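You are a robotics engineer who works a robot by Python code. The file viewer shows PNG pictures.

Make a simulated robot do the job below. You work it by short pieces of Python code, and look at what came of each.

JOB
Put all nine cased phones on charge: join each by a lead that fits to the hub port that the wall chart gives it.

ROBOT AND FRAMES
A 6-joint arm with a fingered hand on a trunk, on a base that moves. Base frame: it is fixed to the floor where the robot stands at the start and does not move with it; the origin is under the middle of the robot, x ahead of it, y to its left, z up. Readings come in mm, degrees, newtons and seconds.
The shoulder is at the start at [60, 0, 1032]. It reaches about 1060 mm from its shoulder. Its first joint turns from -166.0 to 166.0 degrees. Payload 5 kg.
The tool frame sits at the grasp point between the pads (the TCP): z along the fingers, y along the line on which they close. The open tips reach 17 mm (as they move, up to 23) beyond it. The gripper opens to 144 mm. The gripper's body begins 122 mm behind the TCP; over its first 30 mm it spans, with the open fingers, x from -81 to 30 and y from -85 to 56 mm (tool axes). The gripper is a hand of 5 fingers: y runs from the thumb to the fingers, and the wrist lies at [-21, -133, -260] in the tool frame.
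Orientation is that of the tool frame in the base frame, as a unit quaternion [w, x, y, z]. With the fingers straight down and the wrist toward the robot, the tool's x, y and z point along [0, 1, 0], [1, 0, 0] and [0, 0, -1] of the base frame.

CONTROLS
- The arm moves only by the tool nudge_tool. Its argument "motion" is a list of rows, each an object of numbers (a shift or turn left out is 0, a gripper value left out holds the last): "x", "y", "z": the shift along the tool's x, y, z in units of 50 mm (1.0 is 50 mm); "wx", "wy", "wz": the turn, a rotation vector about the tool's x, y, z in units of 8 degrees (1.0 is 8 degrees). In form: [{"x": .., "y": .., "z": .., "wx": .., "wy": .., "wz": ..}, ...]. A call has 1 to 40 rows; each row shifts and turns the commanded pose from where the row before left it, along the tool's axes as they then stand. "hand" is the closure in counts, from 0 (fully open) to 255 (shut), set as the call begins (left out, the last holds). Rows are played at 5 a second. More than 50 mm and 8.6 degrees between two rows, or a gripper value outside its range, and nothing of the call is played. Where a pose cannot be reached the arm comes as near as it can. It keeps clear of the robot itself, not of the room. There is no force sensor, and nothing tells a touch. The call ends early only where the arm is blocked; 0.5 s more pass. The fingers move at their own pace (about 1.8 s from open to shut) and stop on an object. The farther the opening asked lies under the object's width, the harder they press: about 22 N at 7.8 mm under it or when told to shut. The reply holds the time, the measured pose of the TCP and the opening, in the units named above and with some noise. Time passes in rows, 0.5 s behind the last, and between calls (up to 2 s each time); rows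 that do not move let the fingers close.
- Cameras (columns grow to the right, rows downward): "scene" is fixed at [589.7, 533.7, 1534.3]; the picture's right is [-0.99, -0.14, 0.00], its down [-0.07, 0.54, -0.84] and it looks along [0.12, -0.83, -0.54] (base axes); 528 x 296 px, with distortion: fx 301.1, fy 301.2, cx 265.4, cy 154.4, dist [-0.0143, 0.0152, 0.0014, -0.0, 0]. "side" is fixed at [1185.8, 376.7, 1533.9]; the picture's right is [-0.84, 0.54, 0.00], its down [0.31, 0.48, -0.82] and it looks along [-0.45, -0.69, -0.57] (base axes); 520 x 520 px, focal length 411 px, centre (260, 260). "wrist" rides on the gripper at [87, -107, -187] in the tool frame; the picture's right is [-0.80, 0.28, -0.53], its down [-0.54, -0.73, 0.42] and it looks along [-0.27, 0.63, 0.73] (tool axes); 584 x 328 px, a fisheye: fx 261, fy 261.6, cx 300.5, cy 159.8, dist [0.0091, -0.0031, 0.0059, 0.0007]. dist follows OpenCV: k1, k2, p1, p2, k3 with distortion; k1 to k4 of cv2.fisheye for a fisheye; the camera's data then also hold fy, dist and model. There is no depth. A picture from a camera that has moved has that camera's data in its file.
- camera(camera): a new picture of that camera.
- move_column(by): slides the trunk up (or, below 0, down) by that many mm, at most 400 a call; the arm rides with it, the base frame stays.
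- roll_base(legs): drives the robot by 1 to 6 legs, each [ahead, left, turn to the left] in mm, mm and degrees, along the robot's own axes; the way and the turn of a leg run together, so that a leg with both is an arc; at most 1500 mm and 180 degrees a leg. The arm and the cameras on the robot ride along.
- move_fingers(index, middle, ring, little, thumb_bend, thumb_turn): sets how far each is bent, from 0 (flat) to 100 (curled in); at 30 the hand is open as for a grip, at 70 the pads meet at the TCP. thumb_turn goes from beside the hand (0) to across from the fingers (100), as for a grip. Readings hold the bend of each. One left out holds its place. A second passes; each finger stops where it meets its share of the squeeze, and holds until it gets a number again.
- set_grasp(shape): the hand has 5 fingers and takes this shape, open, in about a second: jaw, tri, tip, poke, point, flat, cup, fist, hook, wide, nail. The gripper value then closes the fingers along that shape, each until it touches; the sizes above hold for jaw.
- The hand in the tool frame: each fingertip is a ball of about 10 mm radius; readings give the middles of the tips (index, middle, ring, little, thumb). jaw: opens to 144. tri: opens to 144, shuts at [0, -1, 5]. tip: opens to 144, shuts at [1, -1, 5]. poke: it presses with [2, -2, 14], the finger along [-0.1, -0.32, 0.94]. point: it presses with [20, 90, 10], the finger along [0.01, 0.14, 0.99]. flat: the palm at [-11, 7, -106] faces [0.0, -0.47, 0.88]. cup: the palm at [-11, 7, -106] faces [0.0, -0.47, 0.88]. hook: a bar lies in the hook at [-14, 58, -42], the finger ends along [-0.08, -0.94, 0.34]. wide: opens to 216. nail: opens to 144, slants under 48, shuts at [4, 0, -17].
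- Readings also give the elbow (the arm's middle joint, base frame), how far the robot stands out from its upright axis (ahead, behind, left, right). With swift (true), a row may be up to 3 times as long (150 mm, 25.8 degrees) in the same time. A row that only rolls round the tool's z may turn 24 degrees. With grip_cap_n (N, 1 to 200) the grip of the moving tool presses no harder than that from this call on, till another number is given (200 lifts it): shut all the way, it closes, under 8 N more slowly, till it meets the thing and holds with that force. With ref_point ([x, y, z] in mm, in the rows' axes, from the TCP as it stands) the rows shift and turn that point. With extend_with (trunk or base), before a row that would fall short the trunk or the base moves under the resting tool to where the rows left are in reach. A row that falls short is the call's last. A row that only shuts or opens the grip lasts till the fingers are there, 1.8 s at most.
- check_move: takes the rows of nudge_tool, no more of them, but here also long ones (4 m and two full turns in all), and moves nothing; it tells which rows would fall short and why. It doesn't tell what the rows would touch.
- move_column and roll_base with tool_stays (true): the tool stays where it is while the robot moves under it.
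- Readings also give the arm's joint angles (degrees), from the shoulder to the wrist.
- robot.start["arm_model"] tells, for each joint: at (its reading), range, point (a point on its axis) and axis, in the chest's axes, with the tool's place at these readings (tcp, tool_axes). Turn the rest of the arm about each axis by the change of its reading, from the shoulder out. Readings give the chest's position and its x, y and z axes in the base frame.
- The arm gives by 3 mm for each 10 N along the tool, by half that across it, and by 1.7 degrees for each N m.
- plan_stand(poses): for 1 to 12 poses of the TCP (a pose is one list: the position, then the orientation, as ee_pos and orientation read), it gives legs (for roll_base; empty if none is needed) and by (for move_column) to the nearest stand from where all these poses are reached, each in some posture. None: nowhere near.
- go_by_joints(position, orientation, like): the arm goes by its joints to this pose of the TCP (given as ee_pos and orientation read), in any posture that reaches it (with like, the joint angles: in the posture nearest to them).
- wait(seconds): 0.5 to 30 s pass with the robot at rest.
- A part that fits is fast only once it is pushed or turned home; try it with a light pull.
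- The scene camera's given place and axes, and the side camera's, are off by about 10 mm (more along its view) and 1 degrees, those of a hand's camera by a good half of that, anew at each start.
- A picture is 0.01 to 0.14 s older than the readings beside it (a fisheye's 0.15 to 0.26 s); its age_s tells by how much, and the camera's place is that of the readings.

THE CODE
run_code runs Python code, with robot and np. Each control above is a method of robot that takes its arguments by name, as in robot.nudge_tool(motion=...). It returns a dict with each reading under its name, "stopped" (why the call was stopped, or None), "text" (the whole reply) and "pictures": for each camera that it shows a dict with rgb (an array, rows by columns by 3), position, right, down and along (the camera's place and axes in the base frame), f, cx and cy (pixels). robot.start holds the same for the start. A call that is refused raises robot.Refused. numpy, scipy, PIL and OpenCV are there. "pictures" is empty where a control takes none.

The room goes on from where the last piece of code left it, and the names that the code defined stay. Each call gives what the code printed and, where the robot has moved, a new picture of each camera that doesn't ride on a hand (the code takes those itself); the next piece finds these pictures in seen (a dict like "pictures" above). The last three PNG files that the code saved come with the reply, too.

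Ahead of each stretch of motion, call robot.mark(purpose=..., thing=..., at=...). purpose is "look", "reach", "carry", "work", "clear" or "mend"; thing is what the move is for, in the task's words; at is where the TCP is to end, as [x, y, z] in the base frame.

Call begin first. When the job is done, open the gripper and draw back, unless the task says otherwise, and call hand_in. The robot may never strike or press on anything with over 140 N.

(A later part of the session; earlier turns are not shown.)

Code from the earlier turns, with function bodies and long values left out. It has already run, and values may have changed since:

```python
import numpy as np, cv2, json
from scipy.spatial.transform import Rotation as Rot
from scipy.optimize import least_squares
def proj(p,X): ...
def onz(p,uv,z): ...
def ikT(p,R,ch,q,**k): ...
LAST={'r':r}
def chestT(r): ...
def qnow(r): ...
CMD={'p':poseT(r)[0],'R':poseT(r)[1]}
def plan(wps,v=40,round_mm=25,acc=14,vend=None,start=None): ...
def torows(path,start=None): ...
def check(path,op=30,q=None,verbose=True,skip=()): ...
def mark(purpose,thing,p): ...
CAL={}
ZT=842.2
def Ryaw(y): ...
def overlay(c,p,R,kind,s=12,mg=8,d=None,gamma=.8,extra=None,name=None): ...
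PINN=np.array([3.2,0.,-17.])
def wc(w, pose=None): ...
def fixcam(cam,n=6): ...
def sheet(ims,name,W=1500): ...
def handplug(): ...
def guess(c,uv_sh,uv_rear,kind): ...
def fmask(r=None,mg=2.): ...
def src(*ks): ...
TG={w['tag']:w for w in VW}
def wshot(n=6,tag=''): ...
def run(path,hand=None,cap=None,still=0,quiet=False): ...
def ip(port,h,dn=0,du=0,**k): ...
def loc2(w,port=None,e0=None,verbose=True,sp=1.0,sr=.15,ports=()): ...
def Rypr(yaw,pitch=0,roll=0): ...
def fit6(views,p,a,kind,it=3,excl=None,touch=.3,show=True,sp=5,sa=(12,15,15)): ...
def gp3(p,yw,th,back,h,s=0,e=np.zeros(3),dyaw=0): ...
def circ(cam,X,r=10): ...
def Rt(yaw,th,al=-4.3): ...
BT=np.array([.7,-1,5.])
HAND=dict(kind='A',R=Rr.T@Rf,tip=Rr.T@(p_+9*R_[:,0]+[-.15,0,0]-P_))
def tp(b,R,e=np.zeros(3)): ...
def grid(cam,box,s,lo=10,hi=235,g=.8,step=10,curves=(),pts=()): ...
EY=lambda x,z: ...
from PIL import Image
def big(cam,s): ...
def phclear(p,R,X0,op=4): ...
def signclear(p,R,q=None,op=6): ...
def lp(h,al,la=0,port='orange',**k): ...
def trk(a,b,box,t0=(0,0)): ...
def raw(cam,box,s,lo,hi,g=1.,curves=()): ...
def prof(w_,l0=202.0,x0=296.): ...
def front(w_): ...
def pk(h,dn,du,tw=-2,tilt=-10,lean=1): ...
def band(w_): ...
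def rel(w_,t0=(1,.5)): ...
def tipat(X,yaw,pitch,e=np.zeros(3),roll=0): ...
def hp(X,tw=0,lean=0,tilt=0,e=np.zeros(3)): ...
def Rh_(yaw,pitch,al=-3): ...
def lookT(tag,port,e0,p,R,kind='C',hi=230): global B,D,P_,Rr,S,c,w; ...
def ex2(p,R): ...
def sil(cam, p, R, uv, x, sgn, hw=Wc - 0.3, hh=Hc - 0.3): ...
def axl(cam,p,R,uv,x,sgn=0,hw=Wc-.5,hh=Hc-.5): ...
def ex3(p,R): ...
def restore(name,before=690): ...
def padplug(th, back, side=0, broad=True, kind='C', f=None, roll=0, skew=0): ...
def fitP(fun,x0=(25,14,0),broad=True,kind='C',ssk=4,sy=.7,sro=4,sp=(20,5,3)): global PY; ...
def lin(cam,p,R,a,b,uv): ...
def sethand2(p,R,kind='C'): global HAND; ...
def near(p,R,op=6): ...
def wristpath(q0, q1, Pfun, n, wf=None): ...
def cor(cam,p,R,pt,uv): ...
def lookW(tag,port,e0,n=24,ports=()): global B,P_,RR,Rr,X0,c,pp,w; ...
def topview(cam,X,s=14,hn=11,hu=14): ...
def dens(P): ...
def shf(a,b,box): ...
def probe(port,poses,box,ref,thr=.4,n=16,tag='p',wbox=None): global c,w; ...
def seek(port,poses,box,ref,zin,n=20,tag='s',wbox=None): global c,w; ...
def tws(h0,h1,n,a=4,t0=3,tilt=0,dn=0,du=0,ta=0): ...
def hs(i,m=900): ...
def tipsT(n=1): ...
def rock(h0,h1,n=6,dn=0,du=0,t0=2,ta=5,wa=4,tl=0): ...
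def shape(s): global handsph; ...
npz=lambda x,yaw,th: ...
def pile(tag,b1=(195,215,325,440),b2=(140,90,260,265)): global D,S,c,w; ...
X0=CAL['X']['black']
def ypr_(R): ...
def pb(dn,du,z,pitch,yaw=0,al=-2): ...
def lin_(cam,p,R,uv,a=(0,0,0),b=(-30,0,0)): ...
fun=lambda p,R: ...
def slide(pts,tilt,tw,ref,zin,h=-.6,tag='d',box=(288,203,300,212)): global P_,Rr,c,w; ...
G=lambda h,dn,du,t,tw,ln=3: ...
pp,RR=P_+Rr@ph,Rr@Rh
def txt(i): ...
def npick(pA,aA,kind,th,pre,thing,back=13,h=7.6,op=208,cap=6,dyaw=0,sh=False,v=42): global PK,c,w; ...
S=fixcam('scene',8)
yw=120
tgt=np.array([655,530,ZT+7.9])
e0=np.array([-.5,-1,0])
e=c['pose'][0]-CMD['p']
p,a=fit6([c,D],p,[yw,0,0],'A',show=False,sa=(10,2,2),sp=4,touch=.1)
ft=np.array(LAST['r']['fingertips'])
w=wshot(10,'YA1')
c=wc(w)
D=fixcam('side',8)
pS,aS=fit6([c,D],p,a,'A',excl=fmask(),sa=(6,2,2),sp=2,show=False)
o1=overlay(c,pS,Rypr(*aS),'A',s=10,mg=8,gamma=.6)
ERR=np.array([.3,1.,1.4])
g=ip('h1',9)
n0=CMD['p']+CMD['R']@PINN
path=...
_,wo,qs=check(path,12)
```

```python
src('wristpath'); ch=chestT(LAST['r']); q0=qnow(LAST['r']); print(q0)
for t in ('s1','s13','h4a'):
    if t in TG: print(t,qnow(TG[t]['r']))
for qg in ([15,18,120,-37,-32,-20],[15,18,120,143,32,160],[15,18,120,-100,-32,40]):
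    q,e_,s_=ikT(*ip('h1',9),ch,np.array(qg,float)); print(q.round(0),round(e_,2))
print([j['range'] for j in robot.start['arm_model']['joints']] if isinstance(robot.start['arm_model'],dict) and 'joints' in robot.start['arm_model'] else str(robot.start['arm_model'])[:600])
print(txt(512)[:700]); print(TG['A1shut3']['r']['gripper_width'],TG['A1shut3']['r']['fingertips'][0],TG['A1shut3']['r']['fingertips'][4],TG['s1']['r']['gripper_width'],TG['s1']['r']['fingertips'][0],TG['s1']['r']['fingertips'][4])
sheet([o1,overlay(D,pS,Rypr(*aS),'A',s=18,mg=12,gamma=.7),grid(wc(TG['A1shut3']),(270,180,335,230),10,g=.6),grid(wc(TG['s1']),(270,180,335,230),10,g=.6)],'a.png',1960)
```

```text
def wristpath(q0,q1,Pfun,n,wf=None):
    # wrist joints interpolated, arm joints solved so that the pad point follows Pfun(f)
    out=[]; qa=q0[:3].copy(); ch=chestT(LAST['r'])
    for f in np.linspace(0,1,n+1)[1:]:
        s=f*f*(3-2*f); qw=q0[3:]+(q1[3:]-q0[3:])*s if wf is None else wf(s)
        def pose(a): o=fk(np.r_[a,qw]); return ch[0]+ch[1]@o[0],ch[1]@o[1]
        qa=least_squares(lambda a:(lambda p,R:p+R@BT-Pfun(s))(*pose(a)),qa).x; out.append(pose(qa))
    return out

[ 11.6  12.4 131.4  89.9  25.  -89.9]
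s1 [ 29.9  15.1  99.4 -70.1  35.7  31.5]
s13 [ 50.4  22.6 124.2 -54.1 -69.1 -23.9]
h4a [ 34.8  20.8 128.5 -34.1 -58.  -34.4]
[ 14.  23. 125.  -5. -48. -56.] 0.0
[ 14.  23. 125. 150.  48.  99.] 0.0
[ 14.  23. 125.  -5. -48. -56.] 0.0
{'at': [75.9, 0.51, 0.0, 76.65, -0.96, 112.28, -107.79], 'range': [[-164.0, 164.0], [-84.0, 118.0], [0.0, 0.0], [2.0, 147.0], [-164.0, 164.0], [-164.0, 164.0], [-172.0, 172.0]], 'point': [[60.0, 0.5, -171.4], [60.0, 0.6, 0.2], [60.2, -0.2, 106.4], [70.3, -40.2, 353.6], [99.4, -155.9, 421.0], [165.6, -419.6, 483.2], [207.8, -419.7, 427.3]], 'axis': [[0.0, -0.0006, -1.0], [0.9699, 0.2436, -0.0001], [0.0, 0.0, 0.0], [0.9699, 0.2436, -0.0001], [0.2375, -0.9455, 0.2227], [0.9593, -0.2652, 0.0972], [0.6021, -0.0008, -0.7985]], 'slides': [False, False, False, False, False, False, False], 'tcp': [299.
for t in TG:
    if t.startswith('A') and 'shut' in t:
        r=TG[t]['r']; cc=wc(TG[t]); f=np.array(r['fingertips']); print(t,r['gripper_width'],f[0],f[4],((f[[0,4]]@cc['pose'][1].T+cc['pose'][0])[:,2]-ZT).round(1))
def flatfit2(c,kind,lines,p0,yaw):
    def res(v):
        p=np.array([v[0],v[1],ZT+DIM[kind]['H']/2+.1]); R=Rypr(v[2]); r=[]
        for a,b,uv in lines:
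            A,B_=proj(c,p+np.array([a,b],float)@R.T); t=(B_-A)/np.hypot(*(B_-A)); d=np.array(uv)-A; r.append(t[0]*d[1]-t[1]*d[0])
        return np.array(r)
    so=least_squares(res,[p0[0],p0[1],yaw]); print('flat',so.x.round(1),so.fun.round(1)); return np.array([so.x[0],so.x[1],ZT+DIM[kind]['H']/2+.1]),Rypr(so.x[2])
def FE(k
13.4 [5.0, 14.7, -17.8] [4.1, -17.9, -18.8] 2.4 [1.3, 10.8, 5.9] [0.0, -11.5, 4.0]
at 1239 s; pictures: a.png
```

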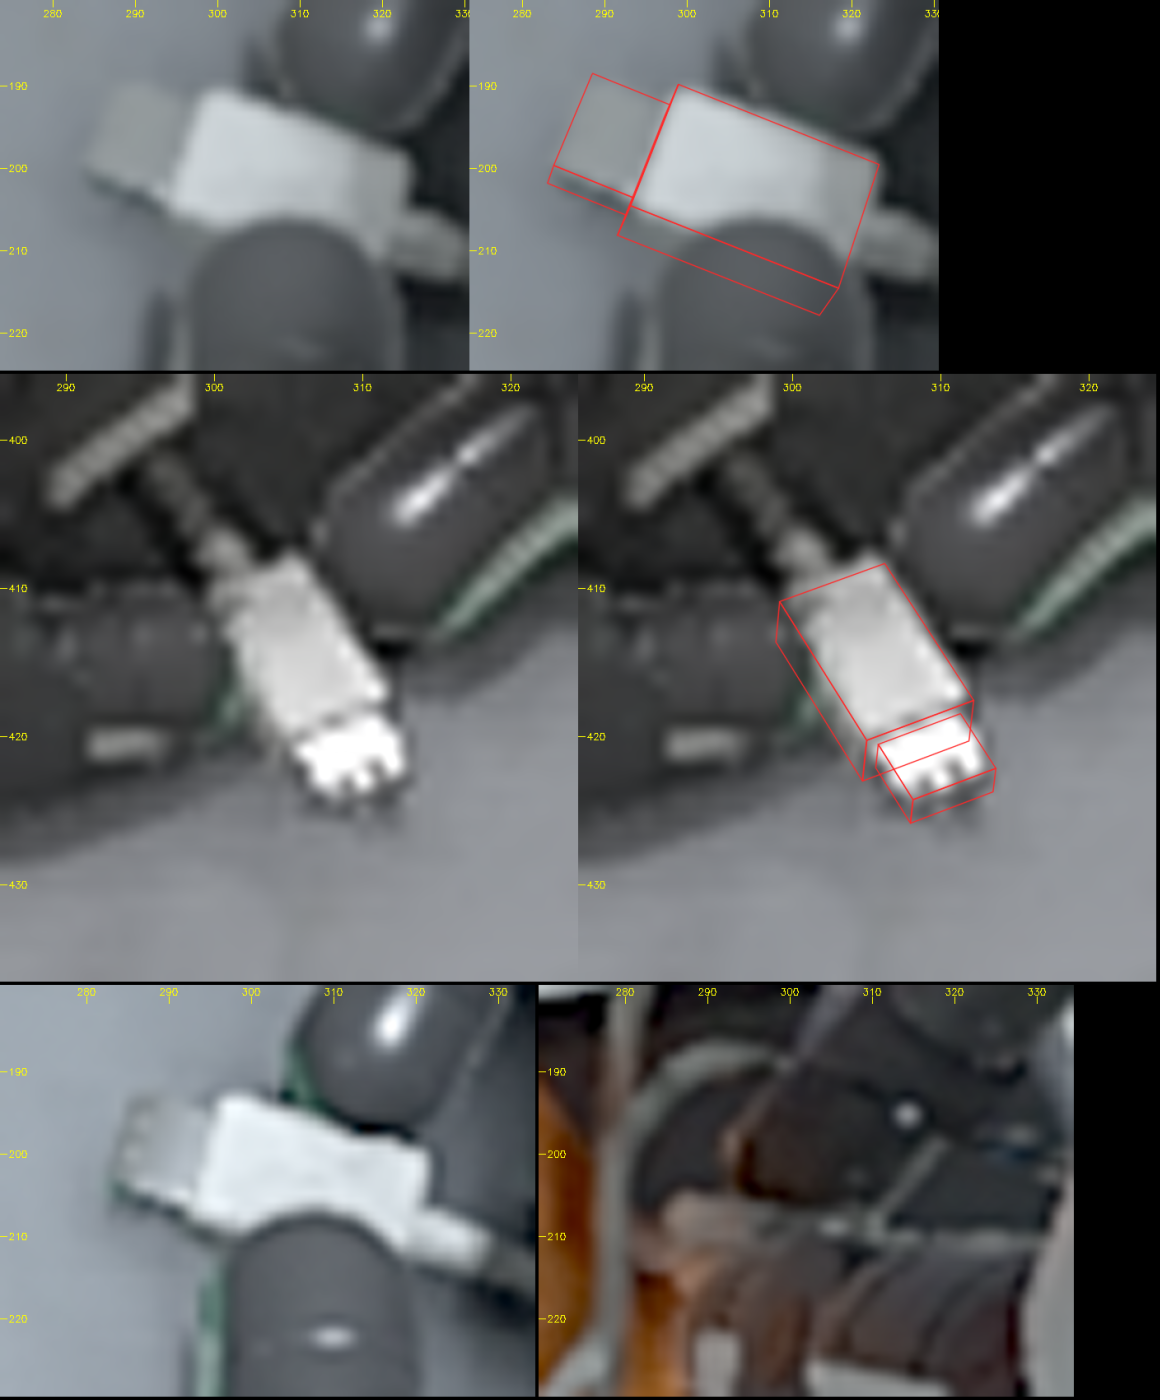

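```python
run([(CMD['p']+[0,0,2.0],CMD['R'])],still=3,quiet=True); w=wshot(8,'YA1'); c=wc(w); P_,Rr=c['pose']; print(LAST['r']['gripper_width'],LAST['r']['fingertips'][0],LAST['r']['fingertips'][4]); D=fixcam('side',6)
pS,aS=fit6([c,D],p,a,'A',excl=fmask(),sa=(6,2,2),sp=2,show=False); o1=overlay(c,pS,Rypr(*aS),'A',s=10,mg=8,gamma=.6)
sethand2(pS,Rypr(*aS),'A'); print(HAND['tip'].round(1),HAND['R'].round(2))
def tohub(port,h=9,up=40,n=13,qg=(15,18,120,-20,-50,-40)):
    ch=chestT(LAST['r']); A=(CMD['p']+[0,0,up],CMD['R']); q0,_,_=ikT(*A,ch,qnow(LAST['r'])); B=ip(port,48,dn=-45); q1,e_,_=ikT(*B,ch,np.array(qg,float))
    a0=A[0]+A[1]@BT; b0=B[0]+B[1]@BT; mid=wristpath(q0,q1,lambda s:a0+(b0-a0)*s+[0,0,25*np.sin(np.pi*s)],n)
    return plan([A],v=16,acc=6,vend=10)+mid[:-1]+[B]+plan([ip(port,30,dn=-12),ip(port,h)],start=B,v=18,acc=8,vend=4,round_mm=15)
path=tohub('h1'); e_,wo,qs=check(path,12); print([np.round(ypr_(R@HAND['R'])).tolist() for _,R in path[3:18:2]]); t=robot.check_move(motion=torows(path))['text']; print(t[:150])
def hubview(tag,port):
    global w,c,D,S,P_,Rr,pp,RR,X0
    w=wshot(12,tag); c=loc2(w,port,e0=ERR); P_,Rr=c['pose']; D=fixcam('side',14); S=fixcam('scene',10); print(LAST['r']['gripper_width'],LAST['r']['fingertips'][0],LAST['r']['fingertips'][4]); X0=CAL['X'][port]
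    ph,Rh=handplug(); pp,RR=P_+Rr@ph,Rr@Rh; print('model tip',(P_+Rr@HAND['tip']-X0).round(1))
    sheet([overlay(c,pp,RR,HAND['kind'],s=12,mg=14,gamma=.7),overlay(D,pp,RR,HAND['kind'],s=18,mg=8,gamma=.7),overlay(S,pp,RR,HAND['kind'],s=18,mg=8,gamma=.7)],'a.png',1960)
Image.fromarray(o1).save('b.png')
if e_<1 and np.abs(np.diff(qs,axis=0)).max()<34 and wo['hub'][0]>4 and 'every row' in t and LAST['r']['gripper_width']>8:
    mark('carry','hub plug of the blue phone\'s lead to port 1',path[-1][0]); run(path,still=1,quiet=True); hubview('YA2','h1')
```

```text
15.1 [3.8, 18.0, -17.4] [3.4, -15.8, -18.8]
fit6 [646.1 540.7 846.2] h 4.0 ypr [118.2  -2.7  -2. ] rms 21.1 low -1.2
[23.6  0.7 -2.7] [[ 0.93 -0.01  0.38]
 [ 0.01 -1.   -0.04]
 [ 0.38  0.04 -0.93]]
rows 23 ikerr 0.0 qend [ 15.  22. 125.  -8. -48. -53.] qmin [  1.   1. 125.  -8. -48. -88.] qmax [ 15.  22. 133.  89.  25. -53.] dq [ 3.  2.  2. 10.  8.  6.]
  clear {'table': (3.1, 0, 0), 'hub': (15.2, 14, 22), 'front': (61.6, 0, 22), 'rack': (52.1, 0, 22), 'plate': (51.5, 0, 22)}
[[-99, -86, -2], [173, -83, -5], [156, -65, -11], [159, -42, -12], [166, -21, -9], [173, -7, -4], [179, -1, 0], [180, 0, 0]]
every row is in reach
fingertips at the last pose, as now bent (base frame): [[980.0, -133.0, 899.0], [926.0, -115.0, 939.0], [924.0, -117.0, 965.0], 
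Traceback (most recent call last):
  File "code792", line 16, in <module>
    mark('carry','hub plug of the blue phone\'s lead to port 1',path[-1][0]); run(path,still=1,quiet=True); hubview('YA2','h1')
                                                                              ~~~^^^^^^^^^^^^^^^^^^^^^^^^^
  File "code200", line 7, in run
    r=_run(path,hand,cap,still,quiet)
  File "code18", line 51, in run
    r=robot.nudge_tool(motion=torows(part),**kw); LAST['r']=r; CMD['p'],CMD['R']=part[-1]
Refused: row 7 steps farther than a row can; nothing moved
at 1240 s; pictures: scene, side, b.png
```

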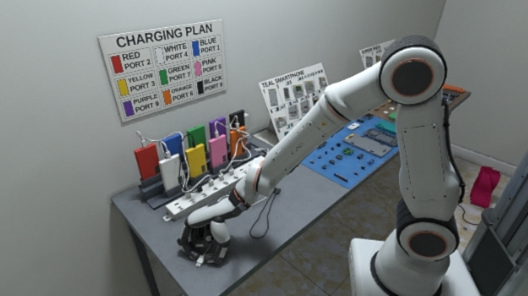

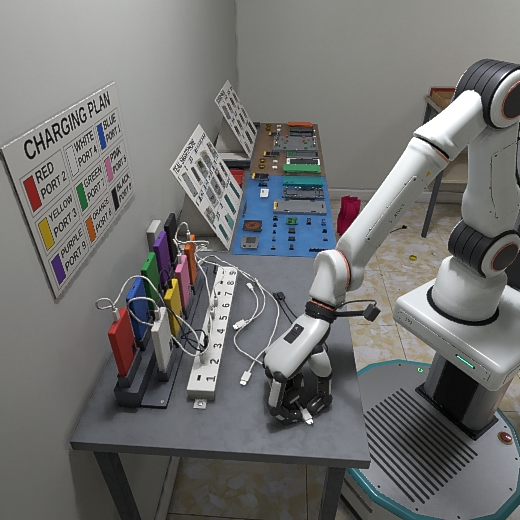

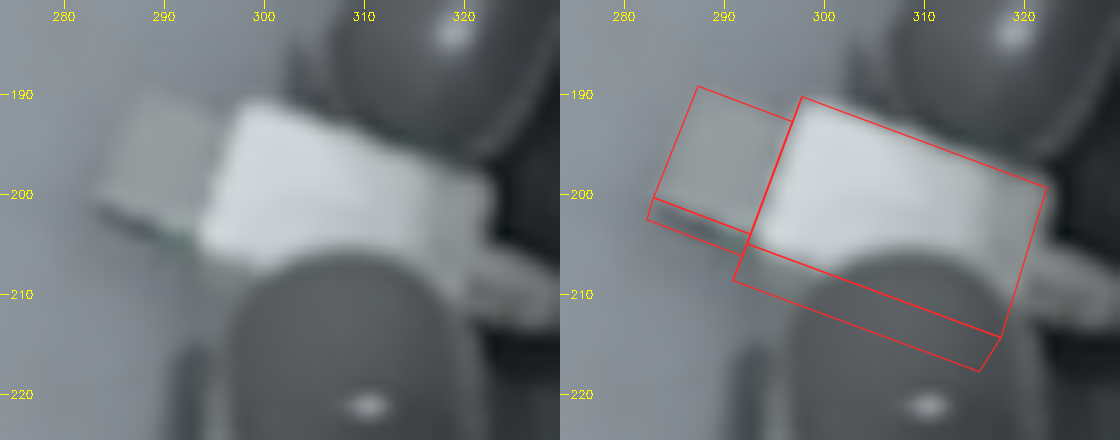

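```python
def fine(path):
    out=[]; p0,R0=CMD['p'],CMD['R']
    for p1,R1 in path:
        r=Rot.from_matrix(R0.T@R1).as_rotvec(); k=int(np.ceil(max(np.linalg.norm(p1-p0)/49,np.degrees(np.linalg.norm(r))/8.5,1e-6)))
        out+=[(p0+(p1-p0)*(i+1)/k,R0@Rot.from_rotvec(r*(i+1)/k).as_matrix()) for i in range(k)]; p0,R0=p1,R1
    return out
path=fine(tohub('h1',n=22)); e_,wo,qs=check(path,12)
mark('carry','hub plug of the blue phone\'s lead to port 1',path[-1][0]); run(path,still=1,cap=6,quiet=True); hubview('YA2','h1')
```

```text
rows 32 ikerr 0.0 qend [ 15.  22. 125.  -8. -48. -53.] qmin [  1.   1. 125.  -8. -48. -88.] qmax [ 15.  22. 133.  89.  25. -53.] dq [2. 2. 2. 8. 5. 6.]
  clear {'table': (3.1, 0, 0), 'hub': (15.2, 14, 31), 'front': (61.6, 0, 31), 'rack': (52.1, 0, 31), 'plate': (51.5, 0, 31)}
loc-cmd [0.31 1.53 3.1 ] [-0.31  0.11  0.16] read-cmd [-0.3  -2.08 -4.02] sd [1.   0.24 0.25] {'h3bN': -0.0, 'hub340': 0.0, 'hub420': 0.0} {}
0.3 [4.9, 8.3, -15.6] [3.8, -8.5, -19.2]
model tip [-0.   0.4 10.7]
at 1247 s; pictures: scene, side, a.png
```

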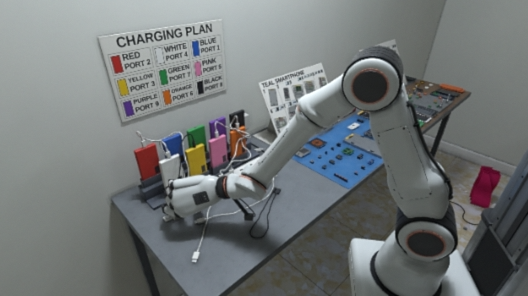

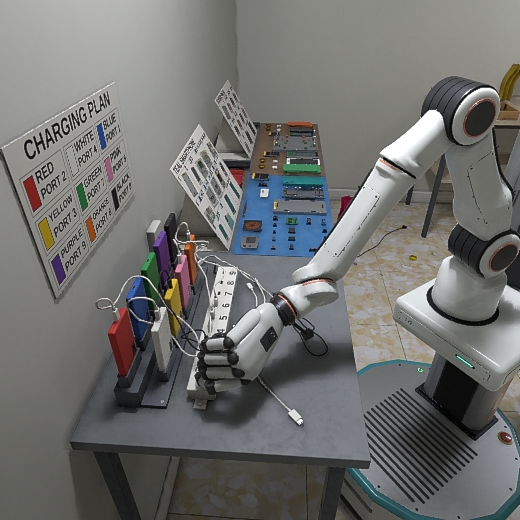

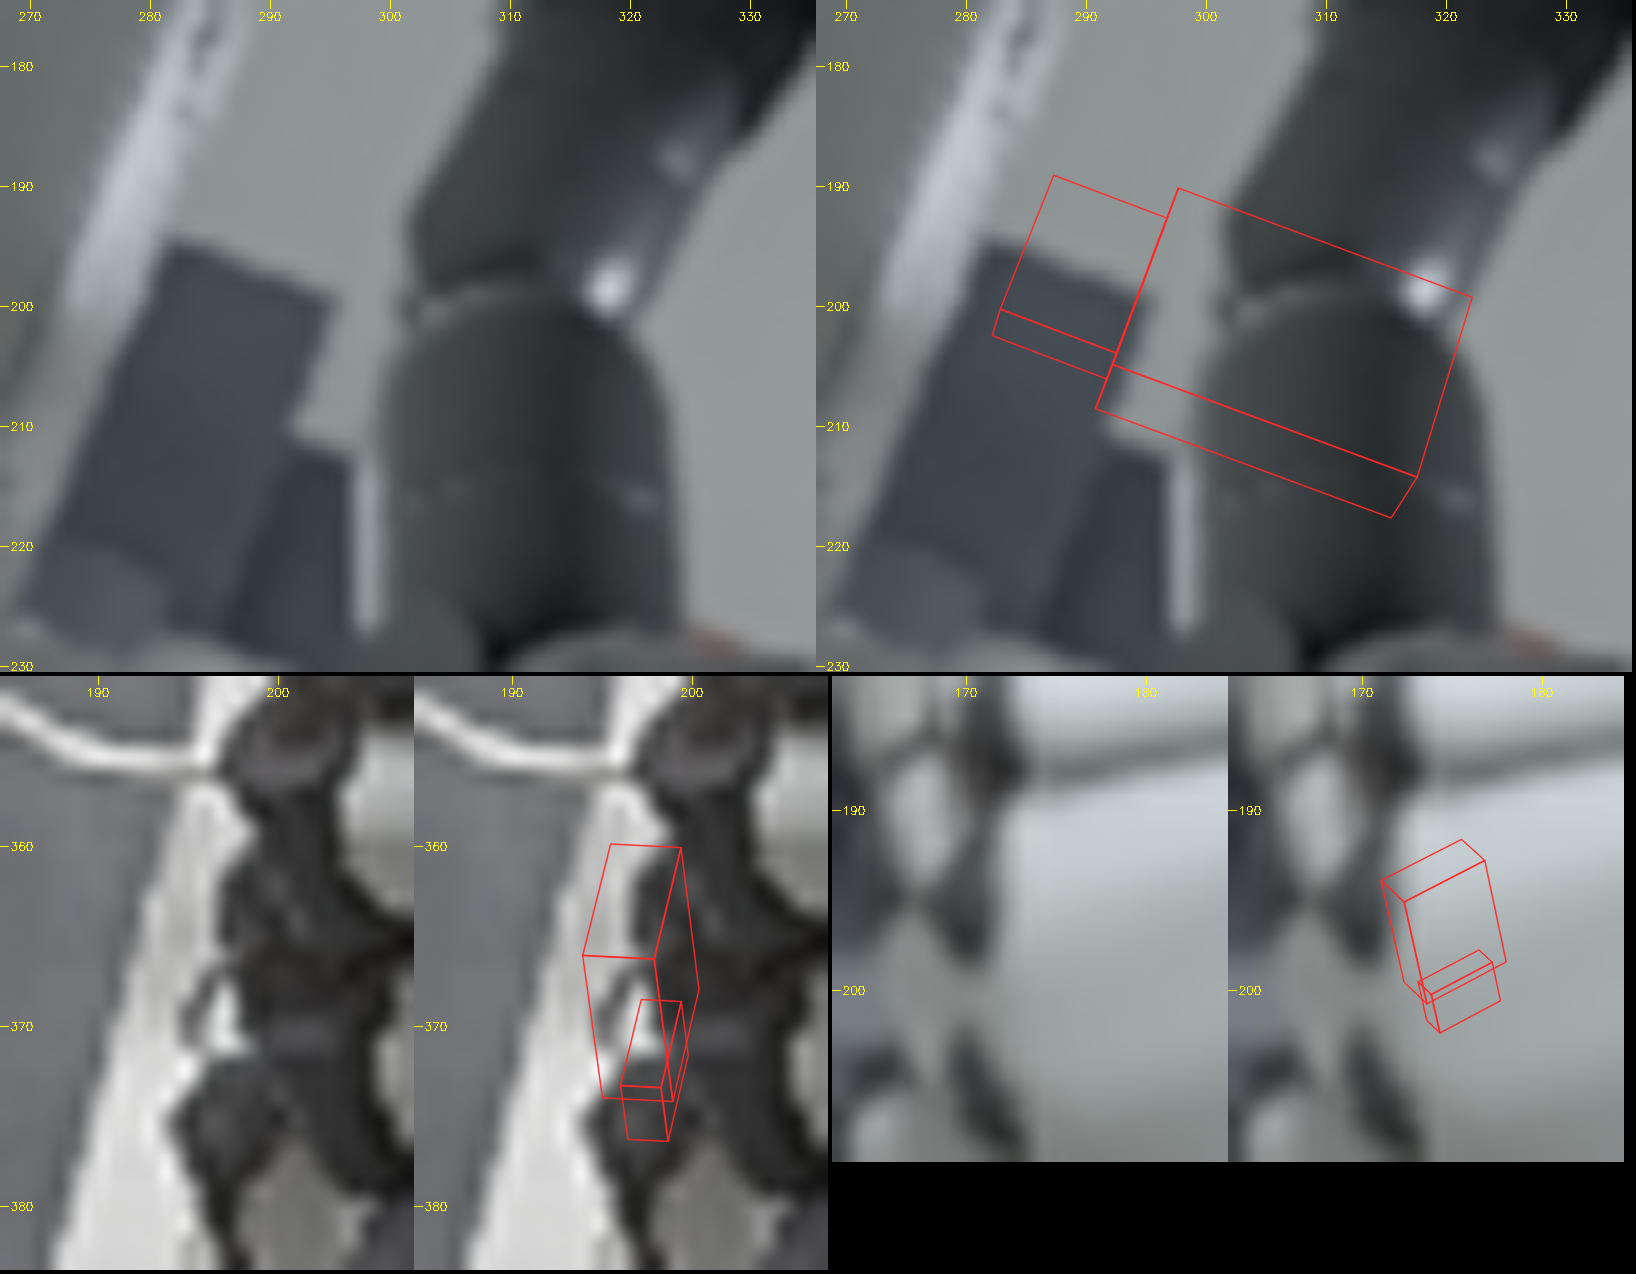

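```python
def wgo(A,B,qg,arc=0,qa=None,vmax=42,wmax=7.6):
    ch=chestT(LAST['r']); q0,_,_=ikT(*A,ch,qnow(LAST['r']) if qa is None else np.array(qa,float)); q1,e_,_=ikT(*B,ch,np.array(qg,float)); assert e_<1,('ik',e_,q1)
    a0=A[0]+A[1]@BT; b0=B[0]+B[1]@BT; n=8
    while 1:
        m=wristpath(q0,q1,lambda s:a0+(b0-a0)*s+np.array([0,0,1.])*arc*np.sin(np.pi*s),n); mm=[A]+m
        k=max(max(np.linalg.norm(x[0]-y[0])/vmax,np.degrees(Rot.from_matrix(x[1].T@y[1]).magnitude())/wmax) for x,y in zip(mm,mm[1:]))
        if k<=1.05: break
        n=int(np.ceil(n*k))
    return m[:-1]+[B]
def safe(path,op=28,m=2,skip=('table',)):
    e_,wo,qs=check(path,op); dq=np.abs(np.diff(qs,axis=0)).max() if len(qs)>1 else 0
    assert e_<1 and dq<36 and all(x[0]>m for k,x in wo.items() if k not in skip),(e_,dq); return qs
def npick(pA,aA,kind,th,pre,thing,qg=None,back=13,h=7.6,op=208,cap=6,dyaw=0,sh=False,v=42,arc=20):
    global w,c,PK
    yw=aA[0]; g=gp3(pA,yw,th,back,h,dyaw=dyaw); R=g[1]; hv=(g[0]-R[:,0]*16-R[:,2]*34+[0,0,max(0,th)*.2],R)
    if qg is None: path=plan(list(pre)+[hv],v=v,acc=12,vend=6,round_mm=40)
    else:
        path=plan(list(pre),v=25,acc=10,vend=10) if len(pre) else []; path=path+wgo(path[-1] if path else (CMD['p'],CMD['R']),hv,qg,arc)
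    path=fine(path); safe(path+[g])
    mark('reach',thing,g[0])
    if sh: shape('nail')
    run(path,hand=op,cap=5,still=1,quiet=True)
    w=wshot(12,'pk0'); c=wc(w); e=c['pose'][0]-CMD['p']; print(e.round(1),LAST['r']['gripper_width'])
    p2,a2=fit6([c,fixcam('side',8)],pA,aA,kind,show=False,sa=(4,2,2),sp=3,touch=.1)
    if np.linalg.norm(p2-pA)>6: p2,a2=pA,aA; print('refit refused')
    o2=overlay(c,p2,Rypr(*a2),kind,s=10,mg=6); e=np.array([e[0],e[1],0]); g=gp3(p2,a2[0],th,back,h,0,e,dyaw=dyaw)
    run(plan([(g[0]+[0,0,14],g[1]),g],v=16,acc=8,vend=3,round_mm=6),still=1,quiet=True); w1=wshot(3,'pk1')
    run([],hand=255,cap=cap,still=4,quiet=True); w=wshot(6,'pk2'); c=wc(w); print(LAST['r']['gripper_width'],LAST['r']['fingertips'][0],LAST['r']['fingertips'][4])
    sheet([o2,overlay(wc(w1),p2,Rypr(*a2),kind,s=8,mg=10,gamma=.6),overlay(c,p2,Rypr(*a2),kind,s=8,mg=10,gamma=.6)],'p.png',1900); PK=(p2,a2); return p2,a2
p,yw=guess(D,(298.5,419),(291.5,410.5),'A'); p,a=fit6([D,S],p,[yw,0,0],'A',touch=.1,show=False,sa=(12,3,3))
p,a=npick(p,a,'A',0,[(CMD['p']+[-35,0,25],CMD['R'])],'hub plug of the white lead for the blue phone',qg=(0,5,128,-30,20,40))
if LAST['r']['gripper_width']>7:
    n0=CMD['p']+CMD['R']@PINN
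    path=plan([npz(n0+[0,0,14],a[0],0),npz([672,590,ZT+24],108,-5),npz([672,648,ZT+2],100,-15)],v=20,acc=8,vend=4,round_mm=10); safe(path); mark('carry','hub plug for the blue phone over the table edge',path[-1][0]); run(path,cap=7,still=1,quiet=True)
    print(LAST['r']['gripper_width']); run([],hand=200,still=1,quiet=True)
    run(plan([(CMD['p']+[0,-10,45],Rt(102,8,2.5))],v=20,acc=10),quiet=True); shape('tip'); run([],hand=200,quiet=True,still=1)
    w=wshot(12,'E0'); c=wc(w); D=fixcam('side',14); S=fixcam('scene',10); x,y=proj(D,np.array([[672,650,ZT-10]]))[0].astype(int); x2,y2=proj(S,np.array([[672,650,ZT-10]]))[0].astype(int)
    sheet([grid(c,(230,160,340,260),8,g=.7),grid(D,(x-30,y-45,x+30,y+25),10),grid(S,(x2-25,y2-30,x2+35,min(296,y2+25)),8)],'a.png',1960)
L=[i for i in range(715,770) if '1e3' in txt(i)]; print(L); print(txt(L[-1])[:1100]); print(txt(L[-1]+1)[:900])
```

```text
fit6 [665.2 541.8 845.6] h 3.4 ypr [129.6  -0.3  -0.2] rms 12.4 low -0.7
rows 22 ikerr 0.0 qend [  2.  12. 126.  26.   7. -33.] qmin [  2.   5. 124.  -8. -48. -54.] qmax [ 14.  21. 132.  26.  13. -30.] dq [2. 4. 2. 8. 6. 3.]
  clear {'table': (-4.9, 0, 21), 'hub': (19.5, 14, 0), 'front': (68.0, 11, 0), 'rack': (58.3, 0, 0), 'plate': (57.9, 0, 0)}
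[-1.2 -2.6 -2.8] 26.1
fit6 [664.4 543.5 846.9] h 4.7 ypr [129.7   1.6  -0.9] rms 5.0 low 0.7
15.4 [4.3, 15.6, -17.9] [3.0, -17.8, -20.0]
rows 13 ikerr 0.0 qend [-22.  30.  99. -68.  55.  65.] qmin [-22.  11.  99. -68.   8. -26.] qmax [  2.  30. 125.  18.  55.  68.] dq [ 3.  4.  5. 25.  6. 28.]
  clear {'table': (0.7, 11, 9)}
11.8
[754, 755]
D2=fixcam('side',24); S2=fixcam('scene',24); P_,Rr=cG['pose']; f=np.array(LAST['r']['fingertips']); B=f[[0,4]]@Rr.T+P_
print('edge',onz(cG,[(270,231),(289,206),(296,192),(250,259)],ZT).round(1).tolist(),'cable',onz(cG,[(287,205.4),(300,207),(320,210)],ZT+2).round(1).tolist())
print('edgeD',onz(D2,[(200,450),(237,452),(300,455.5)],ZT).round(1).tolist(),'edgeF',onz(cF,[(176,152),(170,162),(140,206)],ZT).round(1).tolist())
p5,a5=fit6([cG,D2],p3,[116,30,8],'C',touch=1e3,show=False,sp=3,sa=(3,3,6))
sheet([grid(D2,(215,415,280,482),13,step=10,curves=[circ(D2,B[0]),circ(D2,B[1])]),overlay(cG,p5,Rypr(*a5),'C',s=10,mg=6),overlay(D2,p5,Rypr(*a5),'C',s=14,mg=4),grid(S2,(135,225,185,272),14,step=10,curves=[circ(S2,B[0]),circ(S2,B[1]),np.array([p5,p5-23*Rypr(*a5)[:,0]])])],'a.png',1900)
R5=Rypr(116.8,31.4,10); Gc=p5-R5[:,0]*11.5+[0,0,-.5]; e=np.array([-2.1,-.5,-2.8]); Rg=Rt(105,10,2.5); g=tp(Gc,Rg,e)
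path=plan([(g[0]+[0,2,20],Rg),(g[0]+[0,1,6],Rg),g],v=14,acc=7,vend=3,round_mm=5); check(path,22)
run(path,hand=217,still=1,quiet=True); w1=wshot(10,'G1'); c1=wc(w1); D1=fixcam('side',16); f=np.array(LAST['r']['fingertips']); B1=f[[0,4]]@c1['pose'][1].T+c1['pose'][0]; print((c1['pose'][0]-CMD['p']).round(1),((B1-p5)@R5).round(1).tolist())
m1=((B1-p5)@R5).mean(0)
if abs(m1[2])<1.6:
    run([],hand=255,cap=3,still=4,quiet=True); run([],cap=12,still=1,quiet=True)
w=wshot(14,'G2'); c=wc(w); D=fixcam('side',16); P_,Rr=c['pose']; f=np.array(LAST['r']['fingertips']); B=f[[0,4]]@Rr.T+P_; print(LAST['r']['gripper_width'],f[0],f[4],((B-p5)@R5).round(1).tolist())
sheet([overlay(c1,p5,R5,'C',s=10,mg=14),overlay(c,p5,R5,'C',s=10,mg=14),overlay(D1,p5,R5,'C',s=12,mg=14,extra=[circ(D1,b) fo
at 1265 s; pictures: scene, side, p.png, a.png
```

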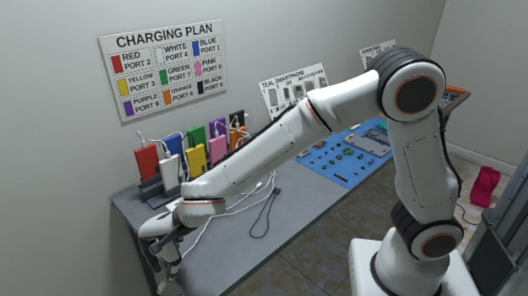

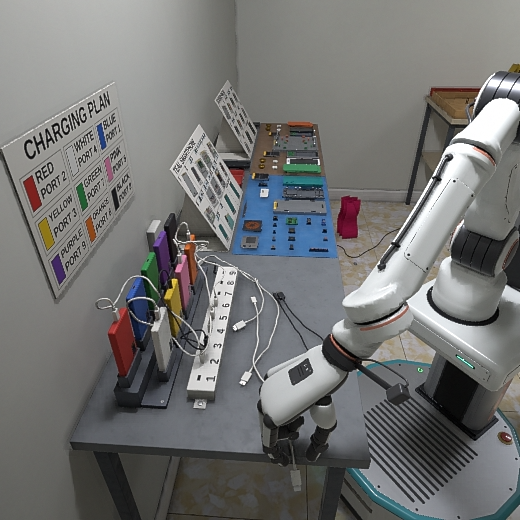

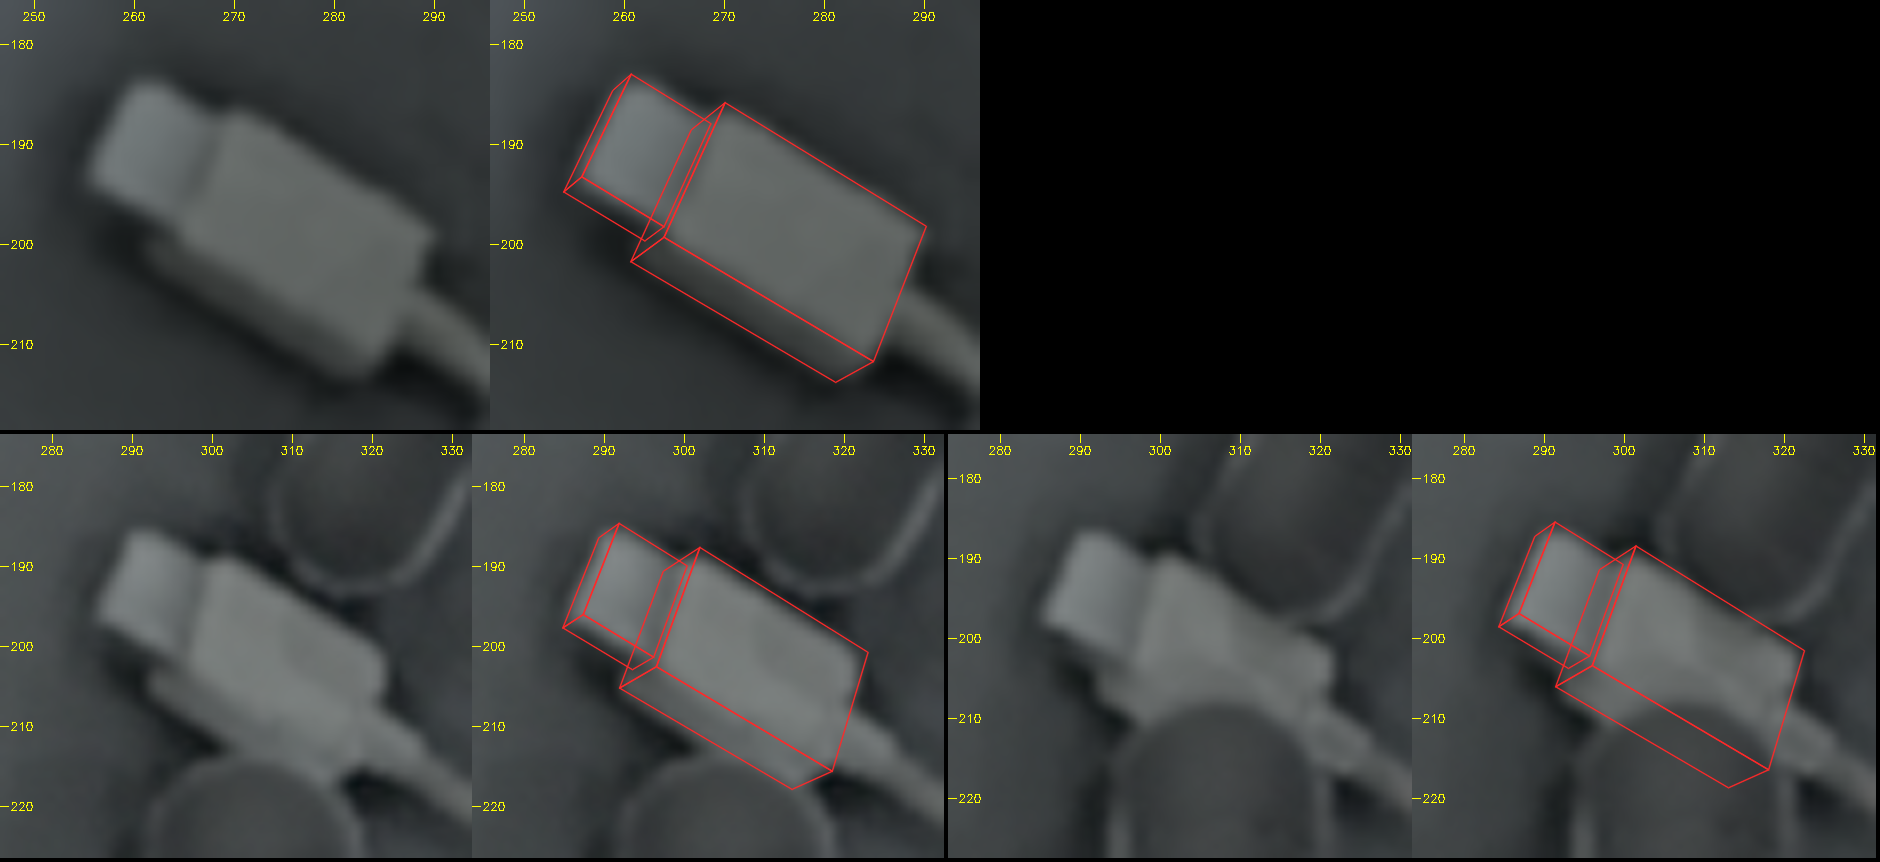

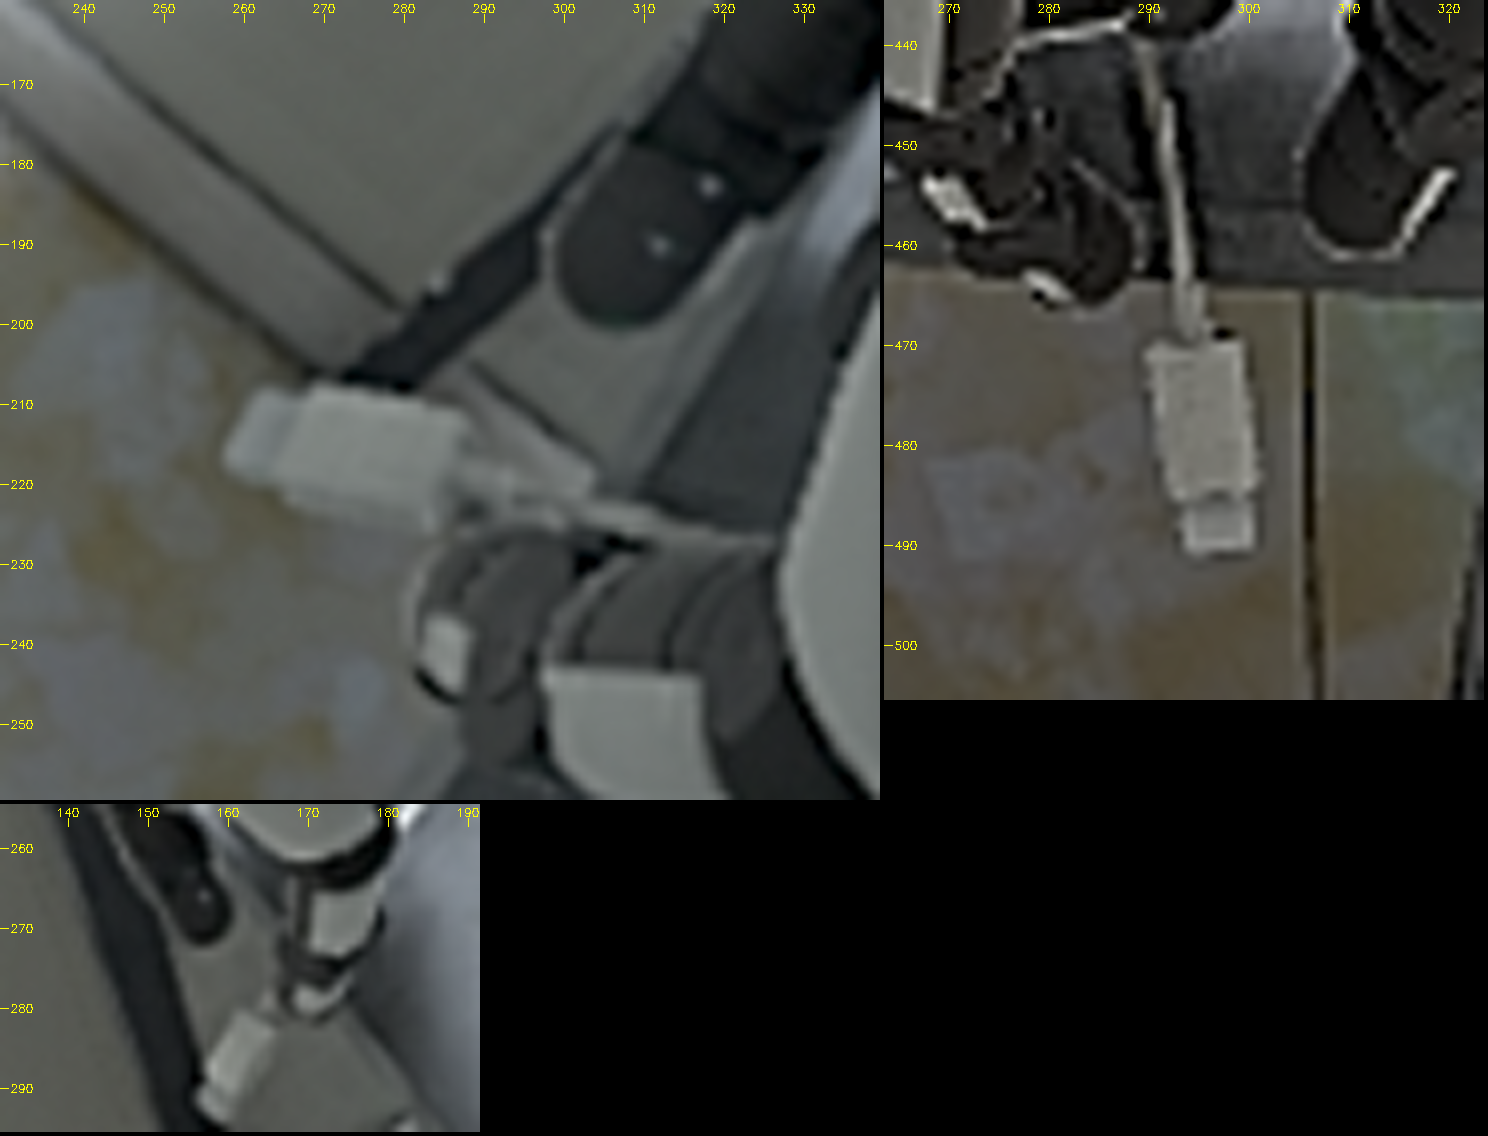

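```python
def handfor(Rp,threl,axis):
    d=np.array([.055,.995,.08]); d/=np.linalg.norm(d); x=np.array([np.cos(np.radians(threl)),0,np.sin(np.radians(threl))]); x-=d*(x@d); x/=np.linalg.norm(x)
    y=axis-Rp[:,0]*(axis@Rp[:,0]); y/=np.linalg.norm(y)
    return np.c_[Rp[:,0],y,np.cross(Rp[:,0],y)]@np.c_[x,d,np.cross(x,d)].T
def ppick(p5,R5,kind,Rg,back,op,thing,pre=(),cap=12,tol=1.6,ax=2,mv=None):
    global w,c,D,P_,Rr
    e=c['pose'][0]-CMD['p']; Gc=p5-R5[:,0]*back; g=tp(Gc,Rg,e)
    path=fine(plan(list(pre)+[(g[0]-Rg[:,2]*22,Rg),(g[0]-Rg[:,2]*6,Rg),g],v=20,acc=7,vend=3,round_mm=6)); safe(path,24,m=1,skip=())
    mark('reach',thing,g[0]); run(path,hand=op,still=1,quiet=True); w1=wshot(8,'G1'); c1=wc(w1); D1=fixcam('side',10); f=np.array(LAST['r']['fingertips']); B1=f[[0,4]]@c1['pose'][1].T+c1['pose'][0]; m1=((B1-p5)@R5); print('err',(c1['pose'][0]-CMD['p']).round(1),'balls',m1.round(1).tolist()); m1=m1.mean(0)
    if abs(m1[ax])>.8: run([(CMD['p']-R5[:,ax]*m1[ax],CMD['R'])],quiet=True)
    run([],hand=255,cap=3,still=4,quiet=True); run([],cap=cap,still=1,quiet=True)
    w=wshot(10,'G2'); c=wc(w); D=fixcam('side',12); P_,Rr=c['pose']; f=np.array(LAST['r']['fingertips']); B=f[[0,4]]@Rr.T+P_; print(LAST['r']['gripper_width'],f[0],f[4],((B-p5)@R5).round(1).tolist())
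    sheet([overlay(c1,p5,R5,kind,s=8,mg=12),overlay(c,p5,R5,kind,s=8,mg=12),overlay(D1,p5,R5,kind,s=11,mg=10,extra=[circ(D1,b) for b in B1]),overlay(D,p5,R5,kind,s=11,mg=10,extra=[circ(D,b) for b in B])],'p.png',1960)
def tri2(vs):
    def res(X): return np.concatenate([proj(cm,X[None])[0]-uv for cm,uv in vs])
    so=least_squares(res,np.ravel(onz(vs[0][0],vs[0][1],ZT))); print('tri',so.x.round(1),so.fun.round(1)); return so.x
sh_=tri2([(c,(266.5,214.5)),(D,(296.5,485.5)),(S,(159.5,290))]); re_=tri2([(c,(286,218)),(D,(294.5,470)),(S,(163.5,281.5))]); d=sh_-re_
a0=[np.degrees(np.arctan2(d[1],d[0])),np.degrees(np.arctan2(-d[2],np.hypot(*d[:2]))),0]; print(a0)
p5,a5=fit6([c,D],sh_,a0,'A',touch=1e3,show=False,sp=3,sa=(5,6,8)); R5=Rypr(*a5)
sheet([overlay(c,p5,R5,'A',s=10,mg=6),overlay(D,p5,R5,'A',s=14,mg=4),overlay(S,p5,R5,'A',s=14,mg=4)],'a.png',1960)
Rg=handfor(R5,55,-R5[:,1]); print(Rg.round(2),np.degrees(Rot.from_matrix(Rg.T@CMD['R']).magnitude()))
ppick(p5,R5,'A',Rg,14.5,208,'hub plug of the white lead for the blue phone')
```

```text
tri [668.8 649.7 818.8] [-0.4  0.4 -0.4 -0.3 -0.5 -0.4]
tri [672.4 632.5 834.9] [-0.2  0.3 -0.1  0.2 -0.2 -0.8]
[np.float64(101.64793301641998), np.float64(42.44386167898136), 0]
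fit6 [668.5 649.  820.3] h -21.9 ypr [101.2  38.3   4. ] rms 5.3 low -29.5
[[-0.07  1.   -0.02]
 [ 0.96  0.08  0.28]
 [ 0.28  0.01 -0.96]] 12.134320750828518
rows 7 ikerr 0.0 qend [-12.  18. 119. -77.  19. 112.] qmin [-12.  15. 113. -77.  19.  67.] qmax [-11.  18. 119. -46.  26. 112.] dq [ 0.  1.  2.  8.  2. 12.]
  clear {'table': (8.4, 11, 4)}
err [-1.3 -3.2 -3.8] balls [[-17.0, -23.1, -0.4], [-13.9, 24.8, -0.5]]
10.5 [ 1.2 15.2  5.5] [  0.6 -17.    3.2] [[-15.6, -15.3, -0.6], [-14.9, 17.0, 0.2]]
at 1269 s; pictures: scene, side, a.png, p.png
```

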